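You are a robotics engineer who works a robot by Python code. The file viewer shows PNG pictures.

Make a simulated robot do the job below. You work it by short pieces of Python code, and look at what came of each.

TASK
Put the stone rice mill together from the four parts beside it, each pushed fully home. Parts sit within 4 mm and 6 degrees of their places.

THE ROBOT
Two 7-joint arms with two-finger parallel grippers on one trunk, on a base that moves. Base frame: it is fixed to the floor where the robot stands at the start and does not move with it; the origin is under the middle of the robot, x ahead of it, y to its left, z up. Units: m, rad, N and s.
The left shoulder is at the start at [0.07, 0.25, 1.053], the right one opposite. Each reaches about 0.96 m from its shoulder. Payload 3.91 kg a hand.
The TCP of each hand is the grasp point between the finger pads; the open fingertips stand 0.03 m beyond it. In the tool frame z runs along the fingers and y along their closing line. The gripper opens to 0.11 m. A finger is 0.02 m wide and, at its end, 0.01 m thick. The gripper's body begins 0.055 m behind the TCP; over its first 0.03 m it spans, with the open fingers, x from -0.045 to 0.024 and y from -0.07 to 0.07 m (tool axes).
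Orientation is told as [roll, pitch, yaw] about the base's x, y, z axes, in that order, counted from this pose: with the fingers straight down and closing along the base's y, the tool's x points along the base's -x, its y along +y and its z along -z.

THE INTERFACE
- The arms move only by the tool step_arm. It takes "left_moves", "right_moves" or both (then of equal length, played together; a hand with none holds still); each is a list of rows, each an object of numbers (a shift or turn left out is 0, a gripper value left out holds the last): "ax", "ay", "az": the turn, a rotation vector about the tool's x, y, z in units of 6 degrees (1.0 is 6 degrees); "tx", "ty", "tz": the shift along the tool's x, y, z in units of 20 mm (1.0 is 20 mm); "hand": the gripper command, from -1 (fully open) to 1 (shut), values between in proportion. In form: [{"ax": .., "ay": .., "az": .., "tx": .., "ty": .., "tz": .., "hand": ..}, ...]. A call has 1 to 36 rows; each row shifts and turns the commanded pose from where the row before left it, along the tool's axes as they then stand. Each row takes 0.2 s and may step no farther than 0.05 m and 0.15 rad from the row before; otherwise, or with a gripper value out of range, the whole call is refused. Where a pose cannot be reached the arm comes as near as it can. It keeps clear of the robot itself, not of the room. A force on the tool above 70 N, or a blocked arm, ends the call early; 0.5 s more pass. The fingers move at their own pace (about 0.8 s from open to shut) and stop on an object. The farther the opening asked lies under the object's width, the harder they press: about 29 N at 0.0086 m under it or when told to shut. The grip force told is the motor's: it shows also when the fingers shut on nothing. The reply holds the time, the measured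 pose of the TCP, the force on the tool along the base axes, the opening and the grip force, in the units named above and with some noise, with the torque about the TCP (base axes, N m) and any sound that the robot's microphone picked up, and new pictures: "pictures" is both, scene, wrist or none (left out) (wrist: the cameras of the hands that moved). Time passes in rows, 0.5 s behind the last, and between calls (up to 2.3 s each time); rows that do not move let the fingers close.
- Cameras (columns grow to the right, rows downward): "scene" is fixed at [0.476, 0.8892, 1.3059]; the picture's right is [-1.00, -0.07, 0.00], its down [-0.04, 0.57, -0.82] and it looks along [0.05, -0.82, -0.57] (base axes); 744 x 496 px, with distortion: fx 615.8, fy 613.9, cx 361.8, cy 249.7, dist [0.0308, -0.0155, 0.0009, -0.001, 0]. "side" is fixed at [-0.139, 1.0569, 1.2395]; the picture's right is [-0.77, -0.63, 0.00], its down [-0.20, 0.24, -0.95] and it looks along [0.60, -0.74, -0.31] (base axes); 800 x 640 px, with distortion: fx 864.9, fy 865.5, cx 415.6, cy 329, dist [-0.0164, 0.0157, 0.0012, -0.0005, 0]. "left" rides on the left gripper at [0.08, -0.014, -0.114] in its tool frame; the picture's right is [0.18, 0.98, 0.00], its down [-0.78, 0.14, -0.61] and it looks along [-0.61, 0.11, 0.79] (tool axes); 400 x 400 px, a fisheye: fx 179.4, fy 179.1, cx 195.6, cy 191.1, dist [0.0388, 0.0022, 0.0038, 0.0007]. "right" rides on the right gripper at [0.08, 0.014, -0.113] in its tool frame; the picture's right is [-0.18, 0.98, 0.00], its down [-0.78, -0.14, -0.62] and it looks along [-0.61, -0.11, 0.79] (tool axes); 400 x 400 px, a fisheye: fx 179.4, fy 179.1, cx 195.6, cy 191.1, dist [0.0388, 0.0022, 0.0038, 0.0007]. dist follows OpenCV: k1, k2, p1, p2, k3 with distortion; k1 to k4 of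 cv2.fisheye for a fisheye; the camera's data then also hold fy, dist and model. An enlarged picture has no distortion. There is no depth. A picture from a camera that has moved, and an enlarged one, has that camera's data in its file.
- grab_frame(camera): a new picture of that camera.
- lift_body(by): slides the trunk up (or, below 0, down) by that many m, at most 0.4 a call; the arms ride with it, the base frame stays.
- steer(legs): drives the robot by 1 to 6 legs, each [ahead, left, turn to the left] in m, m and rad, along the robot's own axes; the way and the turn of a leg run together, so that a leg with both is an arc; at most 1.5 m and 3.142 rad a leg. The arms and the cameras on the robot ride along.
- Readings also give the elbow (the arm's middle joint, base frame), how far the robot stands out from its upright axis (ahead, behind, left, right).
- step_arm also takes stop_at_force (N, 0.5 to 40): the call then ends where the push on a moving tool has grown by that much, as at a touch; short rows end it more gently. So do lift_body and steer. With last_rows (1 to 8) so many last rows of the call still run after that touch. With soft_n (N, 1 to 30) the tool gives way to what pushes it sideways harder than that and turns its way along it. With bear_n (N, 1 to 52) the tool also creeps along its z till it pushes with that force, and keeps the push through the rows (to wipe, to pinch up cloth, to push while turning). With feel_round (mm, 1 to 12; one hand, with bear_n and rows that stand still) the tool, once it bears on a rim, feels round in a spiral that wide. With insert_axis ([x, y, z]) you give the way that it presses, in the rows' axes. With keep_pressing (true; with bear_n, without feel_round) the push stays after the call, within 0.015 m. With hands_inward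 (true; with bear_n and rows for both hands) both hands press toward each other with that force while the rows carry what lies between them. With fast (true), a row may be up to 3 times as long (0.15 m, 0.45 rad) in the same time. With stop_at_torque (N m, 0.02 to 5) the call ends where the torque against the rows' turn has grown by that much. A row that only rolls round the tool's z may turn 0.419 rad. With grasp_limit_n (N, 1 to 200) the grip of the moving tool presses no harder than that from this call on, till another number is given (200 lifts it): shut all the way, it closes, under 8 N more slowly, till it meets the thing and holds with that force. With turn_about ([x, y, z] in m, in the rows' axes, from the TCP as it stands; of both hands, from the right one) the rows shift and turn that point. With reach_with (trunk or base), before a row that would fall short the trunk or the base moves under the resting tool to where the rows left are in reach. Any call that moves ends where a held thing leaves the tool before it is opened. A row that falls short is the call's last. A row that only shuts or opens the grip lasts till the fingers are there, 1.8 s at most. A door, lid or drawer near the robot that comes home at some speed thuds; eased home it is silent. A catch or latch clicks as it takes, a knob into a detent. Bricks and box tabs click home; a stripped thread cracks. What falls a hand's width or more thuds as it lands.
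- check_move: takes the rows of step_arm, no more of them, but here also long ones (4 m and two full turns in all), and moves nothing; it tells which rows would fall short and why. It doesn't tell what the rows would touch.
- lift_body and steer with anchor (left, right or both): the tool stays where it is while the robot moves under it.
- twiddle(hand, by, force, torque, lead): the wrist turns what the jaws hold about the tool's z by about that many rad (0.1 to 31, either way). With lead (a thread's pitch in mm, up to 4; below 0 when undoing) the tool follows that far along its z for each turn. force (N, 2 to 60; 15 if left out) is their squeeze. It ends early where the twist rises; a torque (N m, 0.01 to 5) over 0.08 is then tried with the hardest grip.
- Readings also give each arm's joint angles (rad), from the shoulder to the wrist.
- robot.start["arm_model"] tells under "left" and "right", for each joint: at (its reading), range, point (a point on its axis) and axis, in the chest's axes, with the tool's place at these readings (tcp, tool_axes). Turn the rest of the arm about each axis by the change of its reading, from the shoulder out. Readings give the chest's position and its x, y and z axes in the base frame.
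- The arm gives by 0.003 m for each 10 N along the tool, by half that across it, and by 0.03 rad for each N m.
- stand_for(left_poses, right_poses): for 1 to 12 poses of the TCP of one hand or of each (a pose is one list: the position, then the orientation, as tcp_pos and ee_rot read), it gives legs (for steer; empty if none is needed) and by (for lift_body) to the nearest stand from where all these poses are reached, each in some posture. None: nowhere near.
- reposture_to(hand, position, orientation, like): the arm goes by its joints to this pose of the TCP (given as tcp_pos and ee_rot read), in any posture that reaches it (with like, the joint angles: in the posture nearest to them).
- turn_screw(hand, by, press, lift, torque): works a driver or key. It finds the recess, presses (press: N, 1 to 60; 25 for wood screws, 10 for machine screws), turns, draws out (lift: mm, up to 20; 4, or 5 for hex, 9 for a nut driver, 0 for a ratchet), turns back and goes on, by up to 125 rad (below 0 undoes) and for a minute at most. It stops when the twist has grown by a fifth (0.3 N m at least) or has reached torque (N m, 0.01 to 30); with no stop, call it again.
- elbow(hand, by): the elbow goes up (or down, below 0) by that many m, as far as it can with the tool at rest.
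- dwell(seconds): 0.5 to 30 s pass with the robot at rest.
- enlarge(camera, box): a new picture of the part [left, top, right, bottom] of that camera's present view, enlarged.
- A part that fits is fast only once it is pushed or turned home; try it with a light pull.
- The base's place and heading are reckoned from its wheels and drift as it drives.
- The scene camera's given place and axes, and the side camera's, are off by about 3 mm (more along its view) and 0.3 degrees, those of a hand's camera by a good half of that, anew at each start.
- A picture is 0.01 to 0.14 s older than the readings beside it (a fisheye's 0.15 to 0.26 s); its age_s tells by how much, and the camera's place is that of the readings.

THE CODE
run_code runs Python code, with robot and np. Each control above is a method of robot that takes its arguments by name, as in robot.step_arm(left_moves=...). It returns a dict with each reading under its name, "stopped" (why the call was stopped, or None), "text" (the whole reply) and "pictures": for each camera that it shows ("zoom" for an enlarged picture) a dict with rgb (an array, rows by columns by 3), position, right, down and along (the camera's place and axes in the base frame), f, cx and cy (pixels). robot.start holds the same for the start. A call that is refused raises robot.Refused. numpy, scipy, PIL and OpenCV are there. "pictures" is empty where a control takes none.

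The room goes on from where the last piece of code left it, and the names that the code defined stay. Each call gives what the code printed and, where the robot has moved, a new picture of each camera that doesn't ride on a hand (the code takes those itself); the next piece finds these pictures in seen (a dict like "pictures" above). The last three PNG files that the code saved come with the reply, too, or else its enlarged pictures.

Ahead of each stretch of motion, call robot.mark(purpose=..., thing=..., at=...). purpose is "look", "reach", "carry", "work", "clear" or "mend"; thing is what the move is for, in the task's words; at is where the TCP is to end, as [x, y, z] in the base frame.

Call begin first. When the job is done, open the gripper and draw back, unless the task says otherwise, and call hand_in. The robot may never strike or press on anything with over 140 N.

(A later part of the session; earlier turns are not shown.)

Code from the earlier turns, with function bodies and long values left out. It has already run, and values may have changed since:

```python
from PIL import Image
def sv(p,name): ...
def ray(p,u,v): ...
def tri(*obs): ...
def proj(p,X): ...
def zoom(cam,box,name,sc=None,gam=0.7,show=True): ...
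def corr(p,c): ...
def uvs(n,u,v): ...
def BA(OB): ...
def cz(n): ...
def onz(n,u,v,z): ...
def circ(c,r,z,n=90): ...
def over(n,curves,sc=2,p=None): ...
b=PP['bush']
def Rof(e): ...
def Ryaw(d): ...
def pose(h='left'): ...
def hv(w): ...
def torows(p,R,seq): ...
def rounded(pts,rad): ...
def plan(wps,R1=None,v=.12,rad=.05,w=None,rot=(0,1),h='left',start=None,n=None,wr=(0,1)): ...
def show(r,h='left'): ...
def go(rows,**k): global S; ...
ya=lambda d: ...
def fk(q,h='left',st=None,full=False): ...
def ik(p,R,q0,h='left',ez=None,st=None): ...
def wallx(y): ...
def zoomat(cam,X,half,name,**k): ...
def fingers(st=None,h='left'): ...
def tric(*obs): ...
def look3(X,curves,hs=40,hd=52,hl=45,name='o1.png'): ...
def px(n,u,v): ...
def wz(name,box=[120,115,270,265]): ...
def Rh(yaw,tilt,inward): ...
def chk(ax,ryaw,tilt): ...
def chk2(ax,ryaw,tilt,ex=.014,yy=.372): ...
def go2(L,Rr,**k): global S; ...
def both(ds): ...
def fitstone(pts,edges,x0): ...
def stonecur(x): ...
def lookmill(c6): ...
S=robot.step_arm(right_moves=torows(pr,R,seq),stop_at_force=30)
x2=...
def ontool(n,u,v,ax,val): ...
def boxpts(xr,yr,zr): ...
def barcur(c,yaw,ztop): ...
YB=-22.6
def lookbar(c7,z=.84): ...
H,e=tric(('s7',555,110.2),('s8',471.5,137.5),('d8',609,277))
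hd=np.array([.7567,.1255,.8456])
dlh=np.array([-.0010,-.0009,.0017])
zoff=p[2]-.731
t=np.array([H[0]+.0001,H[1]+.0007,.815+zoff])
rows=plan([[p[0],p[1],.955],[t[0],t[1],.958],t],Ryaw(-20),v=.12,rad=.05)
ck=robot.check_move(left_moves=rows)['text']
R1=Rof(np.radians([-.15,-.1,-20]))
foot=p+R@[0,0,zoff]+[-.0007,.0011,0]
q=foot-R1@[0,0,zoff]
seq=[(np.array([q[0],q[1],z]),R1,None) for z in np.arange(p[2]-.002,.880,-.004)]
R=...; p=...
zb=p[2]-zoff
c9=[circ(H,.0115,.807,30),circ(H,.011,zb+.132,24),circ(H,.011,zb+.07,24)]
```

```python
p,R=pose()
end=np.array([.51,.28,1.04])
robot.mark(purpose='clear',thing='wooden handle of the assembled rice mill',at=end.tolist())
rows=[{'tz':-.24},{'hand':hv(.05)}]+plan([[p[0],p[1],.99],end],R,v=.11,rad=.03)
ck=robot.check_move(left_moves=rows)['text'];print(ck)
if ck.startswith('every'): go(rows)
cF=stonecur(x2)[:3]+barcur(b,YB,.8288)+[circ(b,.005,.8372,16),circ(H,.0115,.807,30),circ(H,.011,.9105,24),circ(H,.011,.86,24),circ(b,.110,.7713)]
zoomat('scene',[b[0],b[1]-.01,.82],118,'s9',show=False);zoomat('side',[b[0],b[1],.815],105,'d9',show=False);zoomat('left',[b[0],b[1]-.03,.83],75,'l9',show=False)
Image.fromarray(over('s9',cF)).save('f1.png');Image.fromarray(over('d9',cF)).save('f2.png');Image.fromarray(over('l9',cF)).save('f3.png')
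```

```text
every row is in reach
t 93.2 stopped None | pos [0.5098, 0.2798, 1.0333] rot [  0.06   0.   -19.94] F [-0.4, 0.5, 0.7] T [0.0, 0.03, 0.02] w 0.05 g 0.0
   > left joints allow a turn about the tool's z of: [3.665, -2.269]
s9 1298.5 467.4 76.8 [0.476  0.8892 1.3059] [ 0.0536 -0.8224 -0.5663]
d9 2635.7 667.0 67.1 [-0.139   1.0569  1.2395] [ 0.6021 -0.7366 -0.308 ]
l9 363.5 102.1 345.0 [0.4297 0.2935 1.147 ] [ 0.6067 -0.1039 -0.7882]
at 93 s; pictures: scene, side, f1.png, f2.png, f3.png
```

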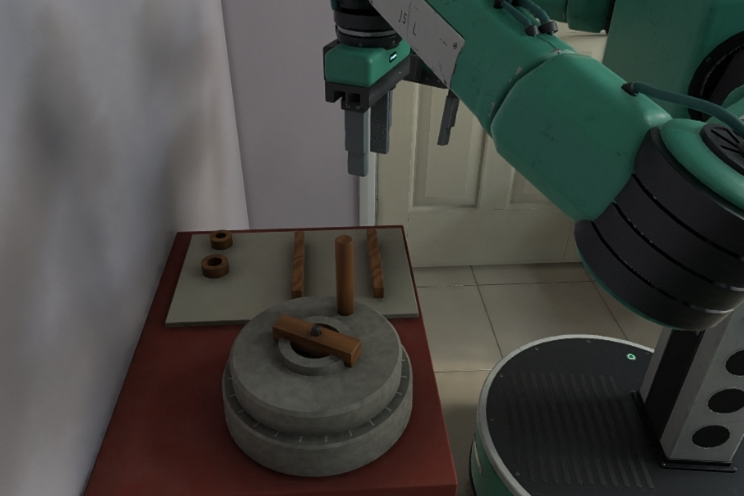

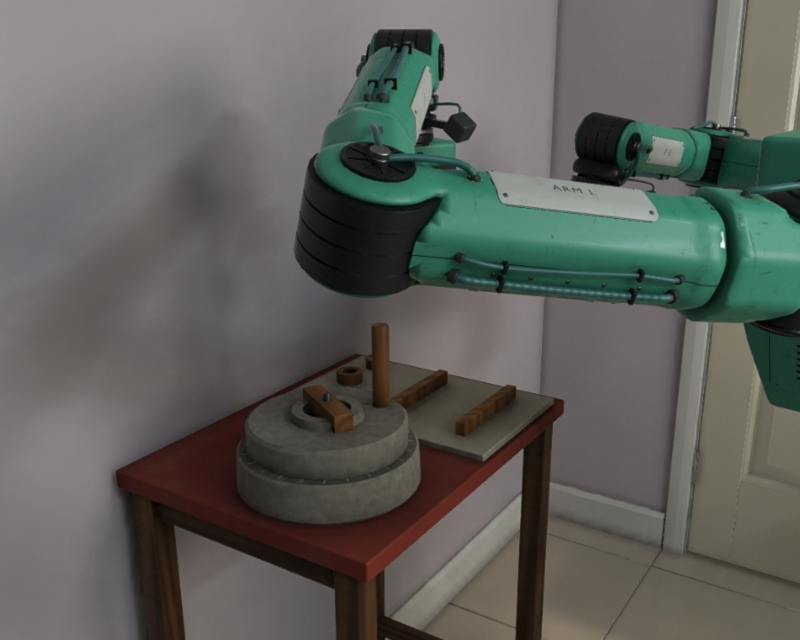

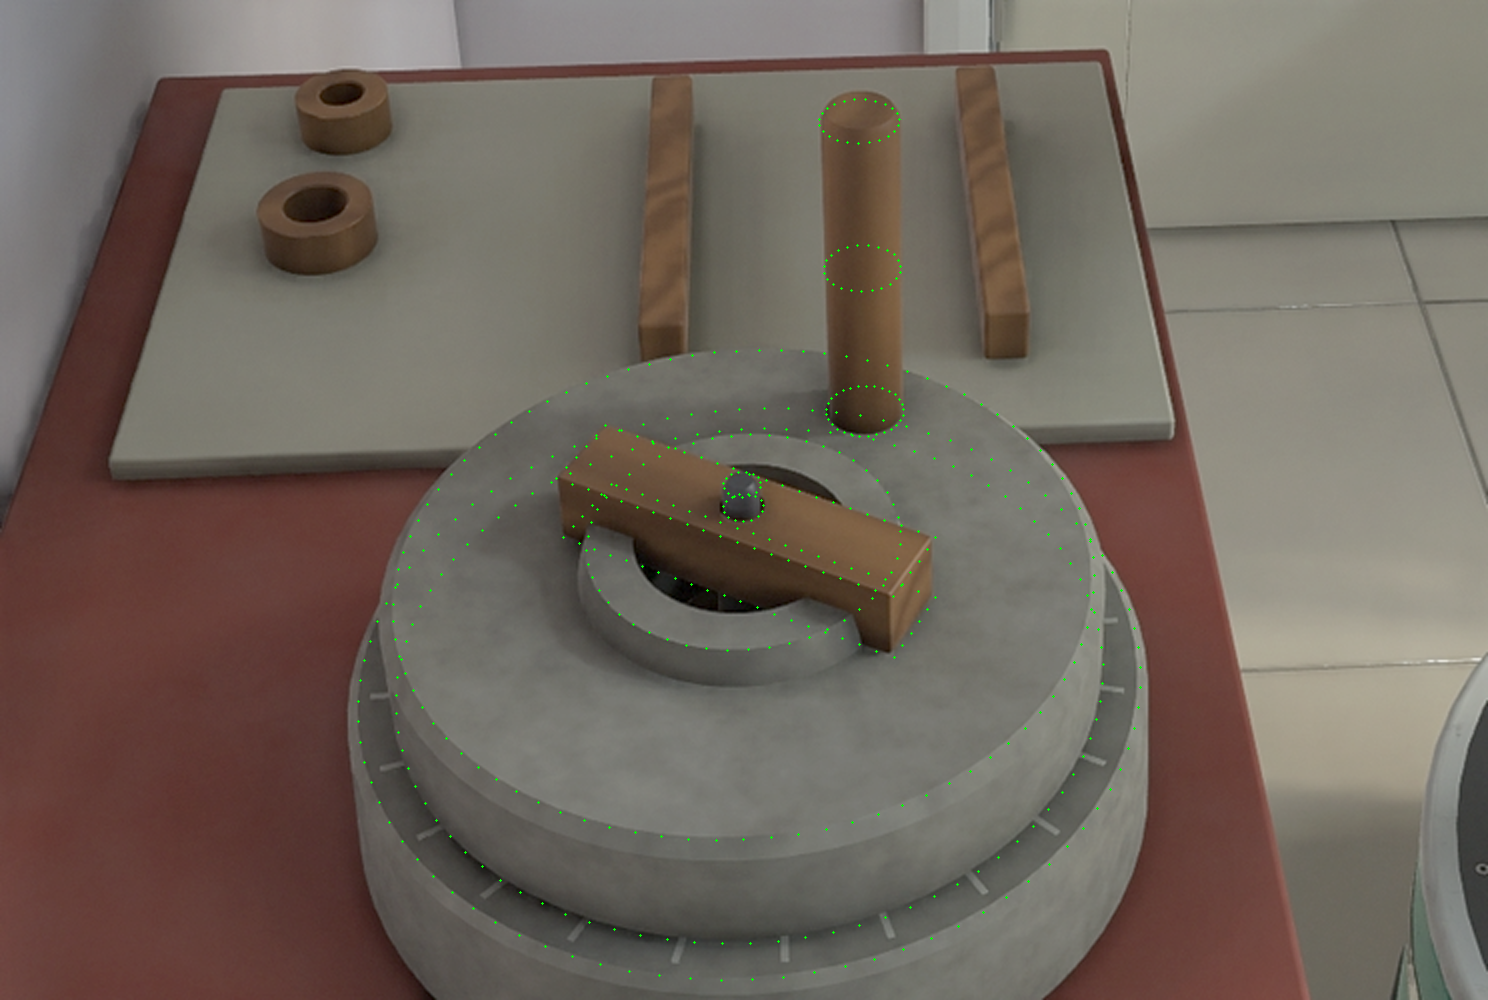

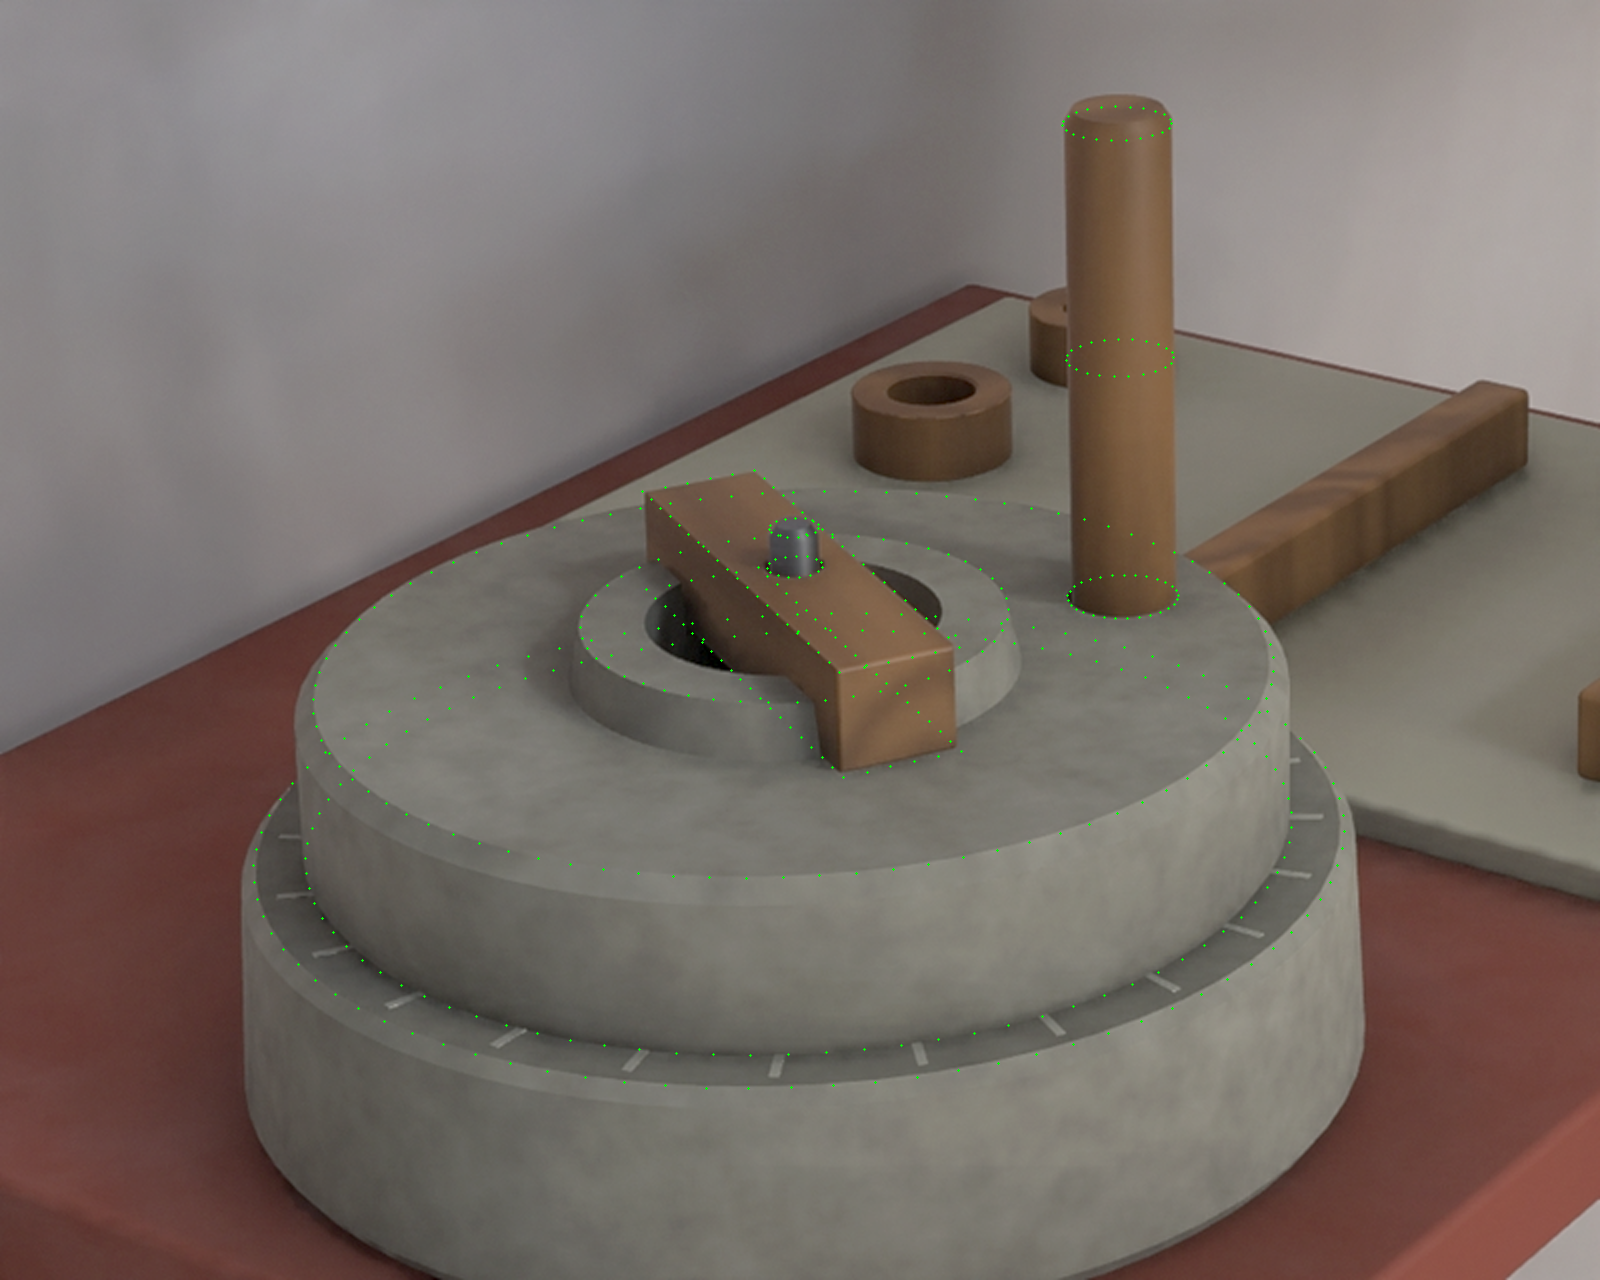

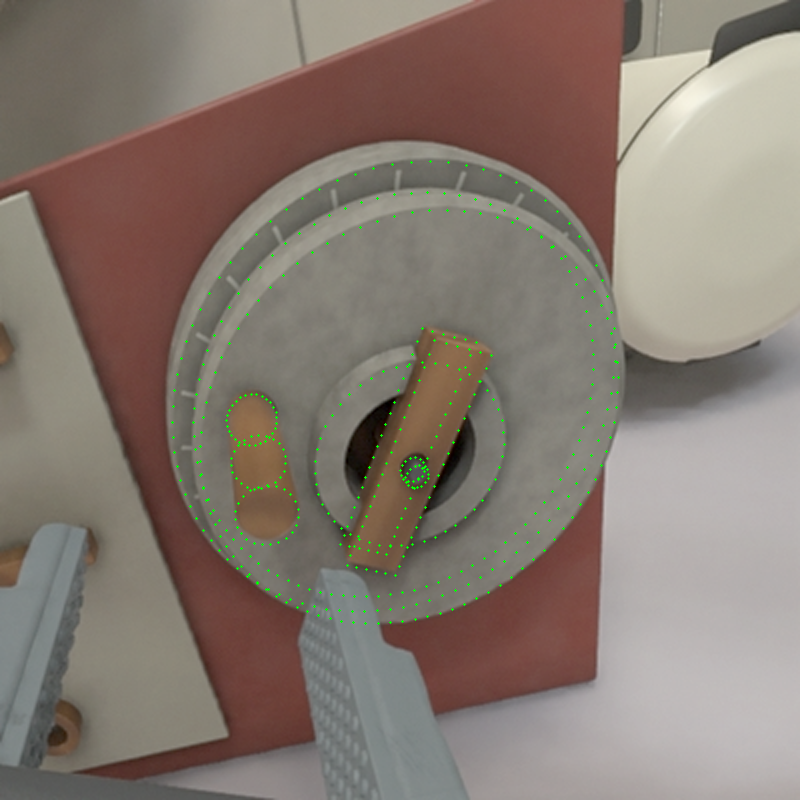

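Request:
hand_in()

```text
Handed in.
```

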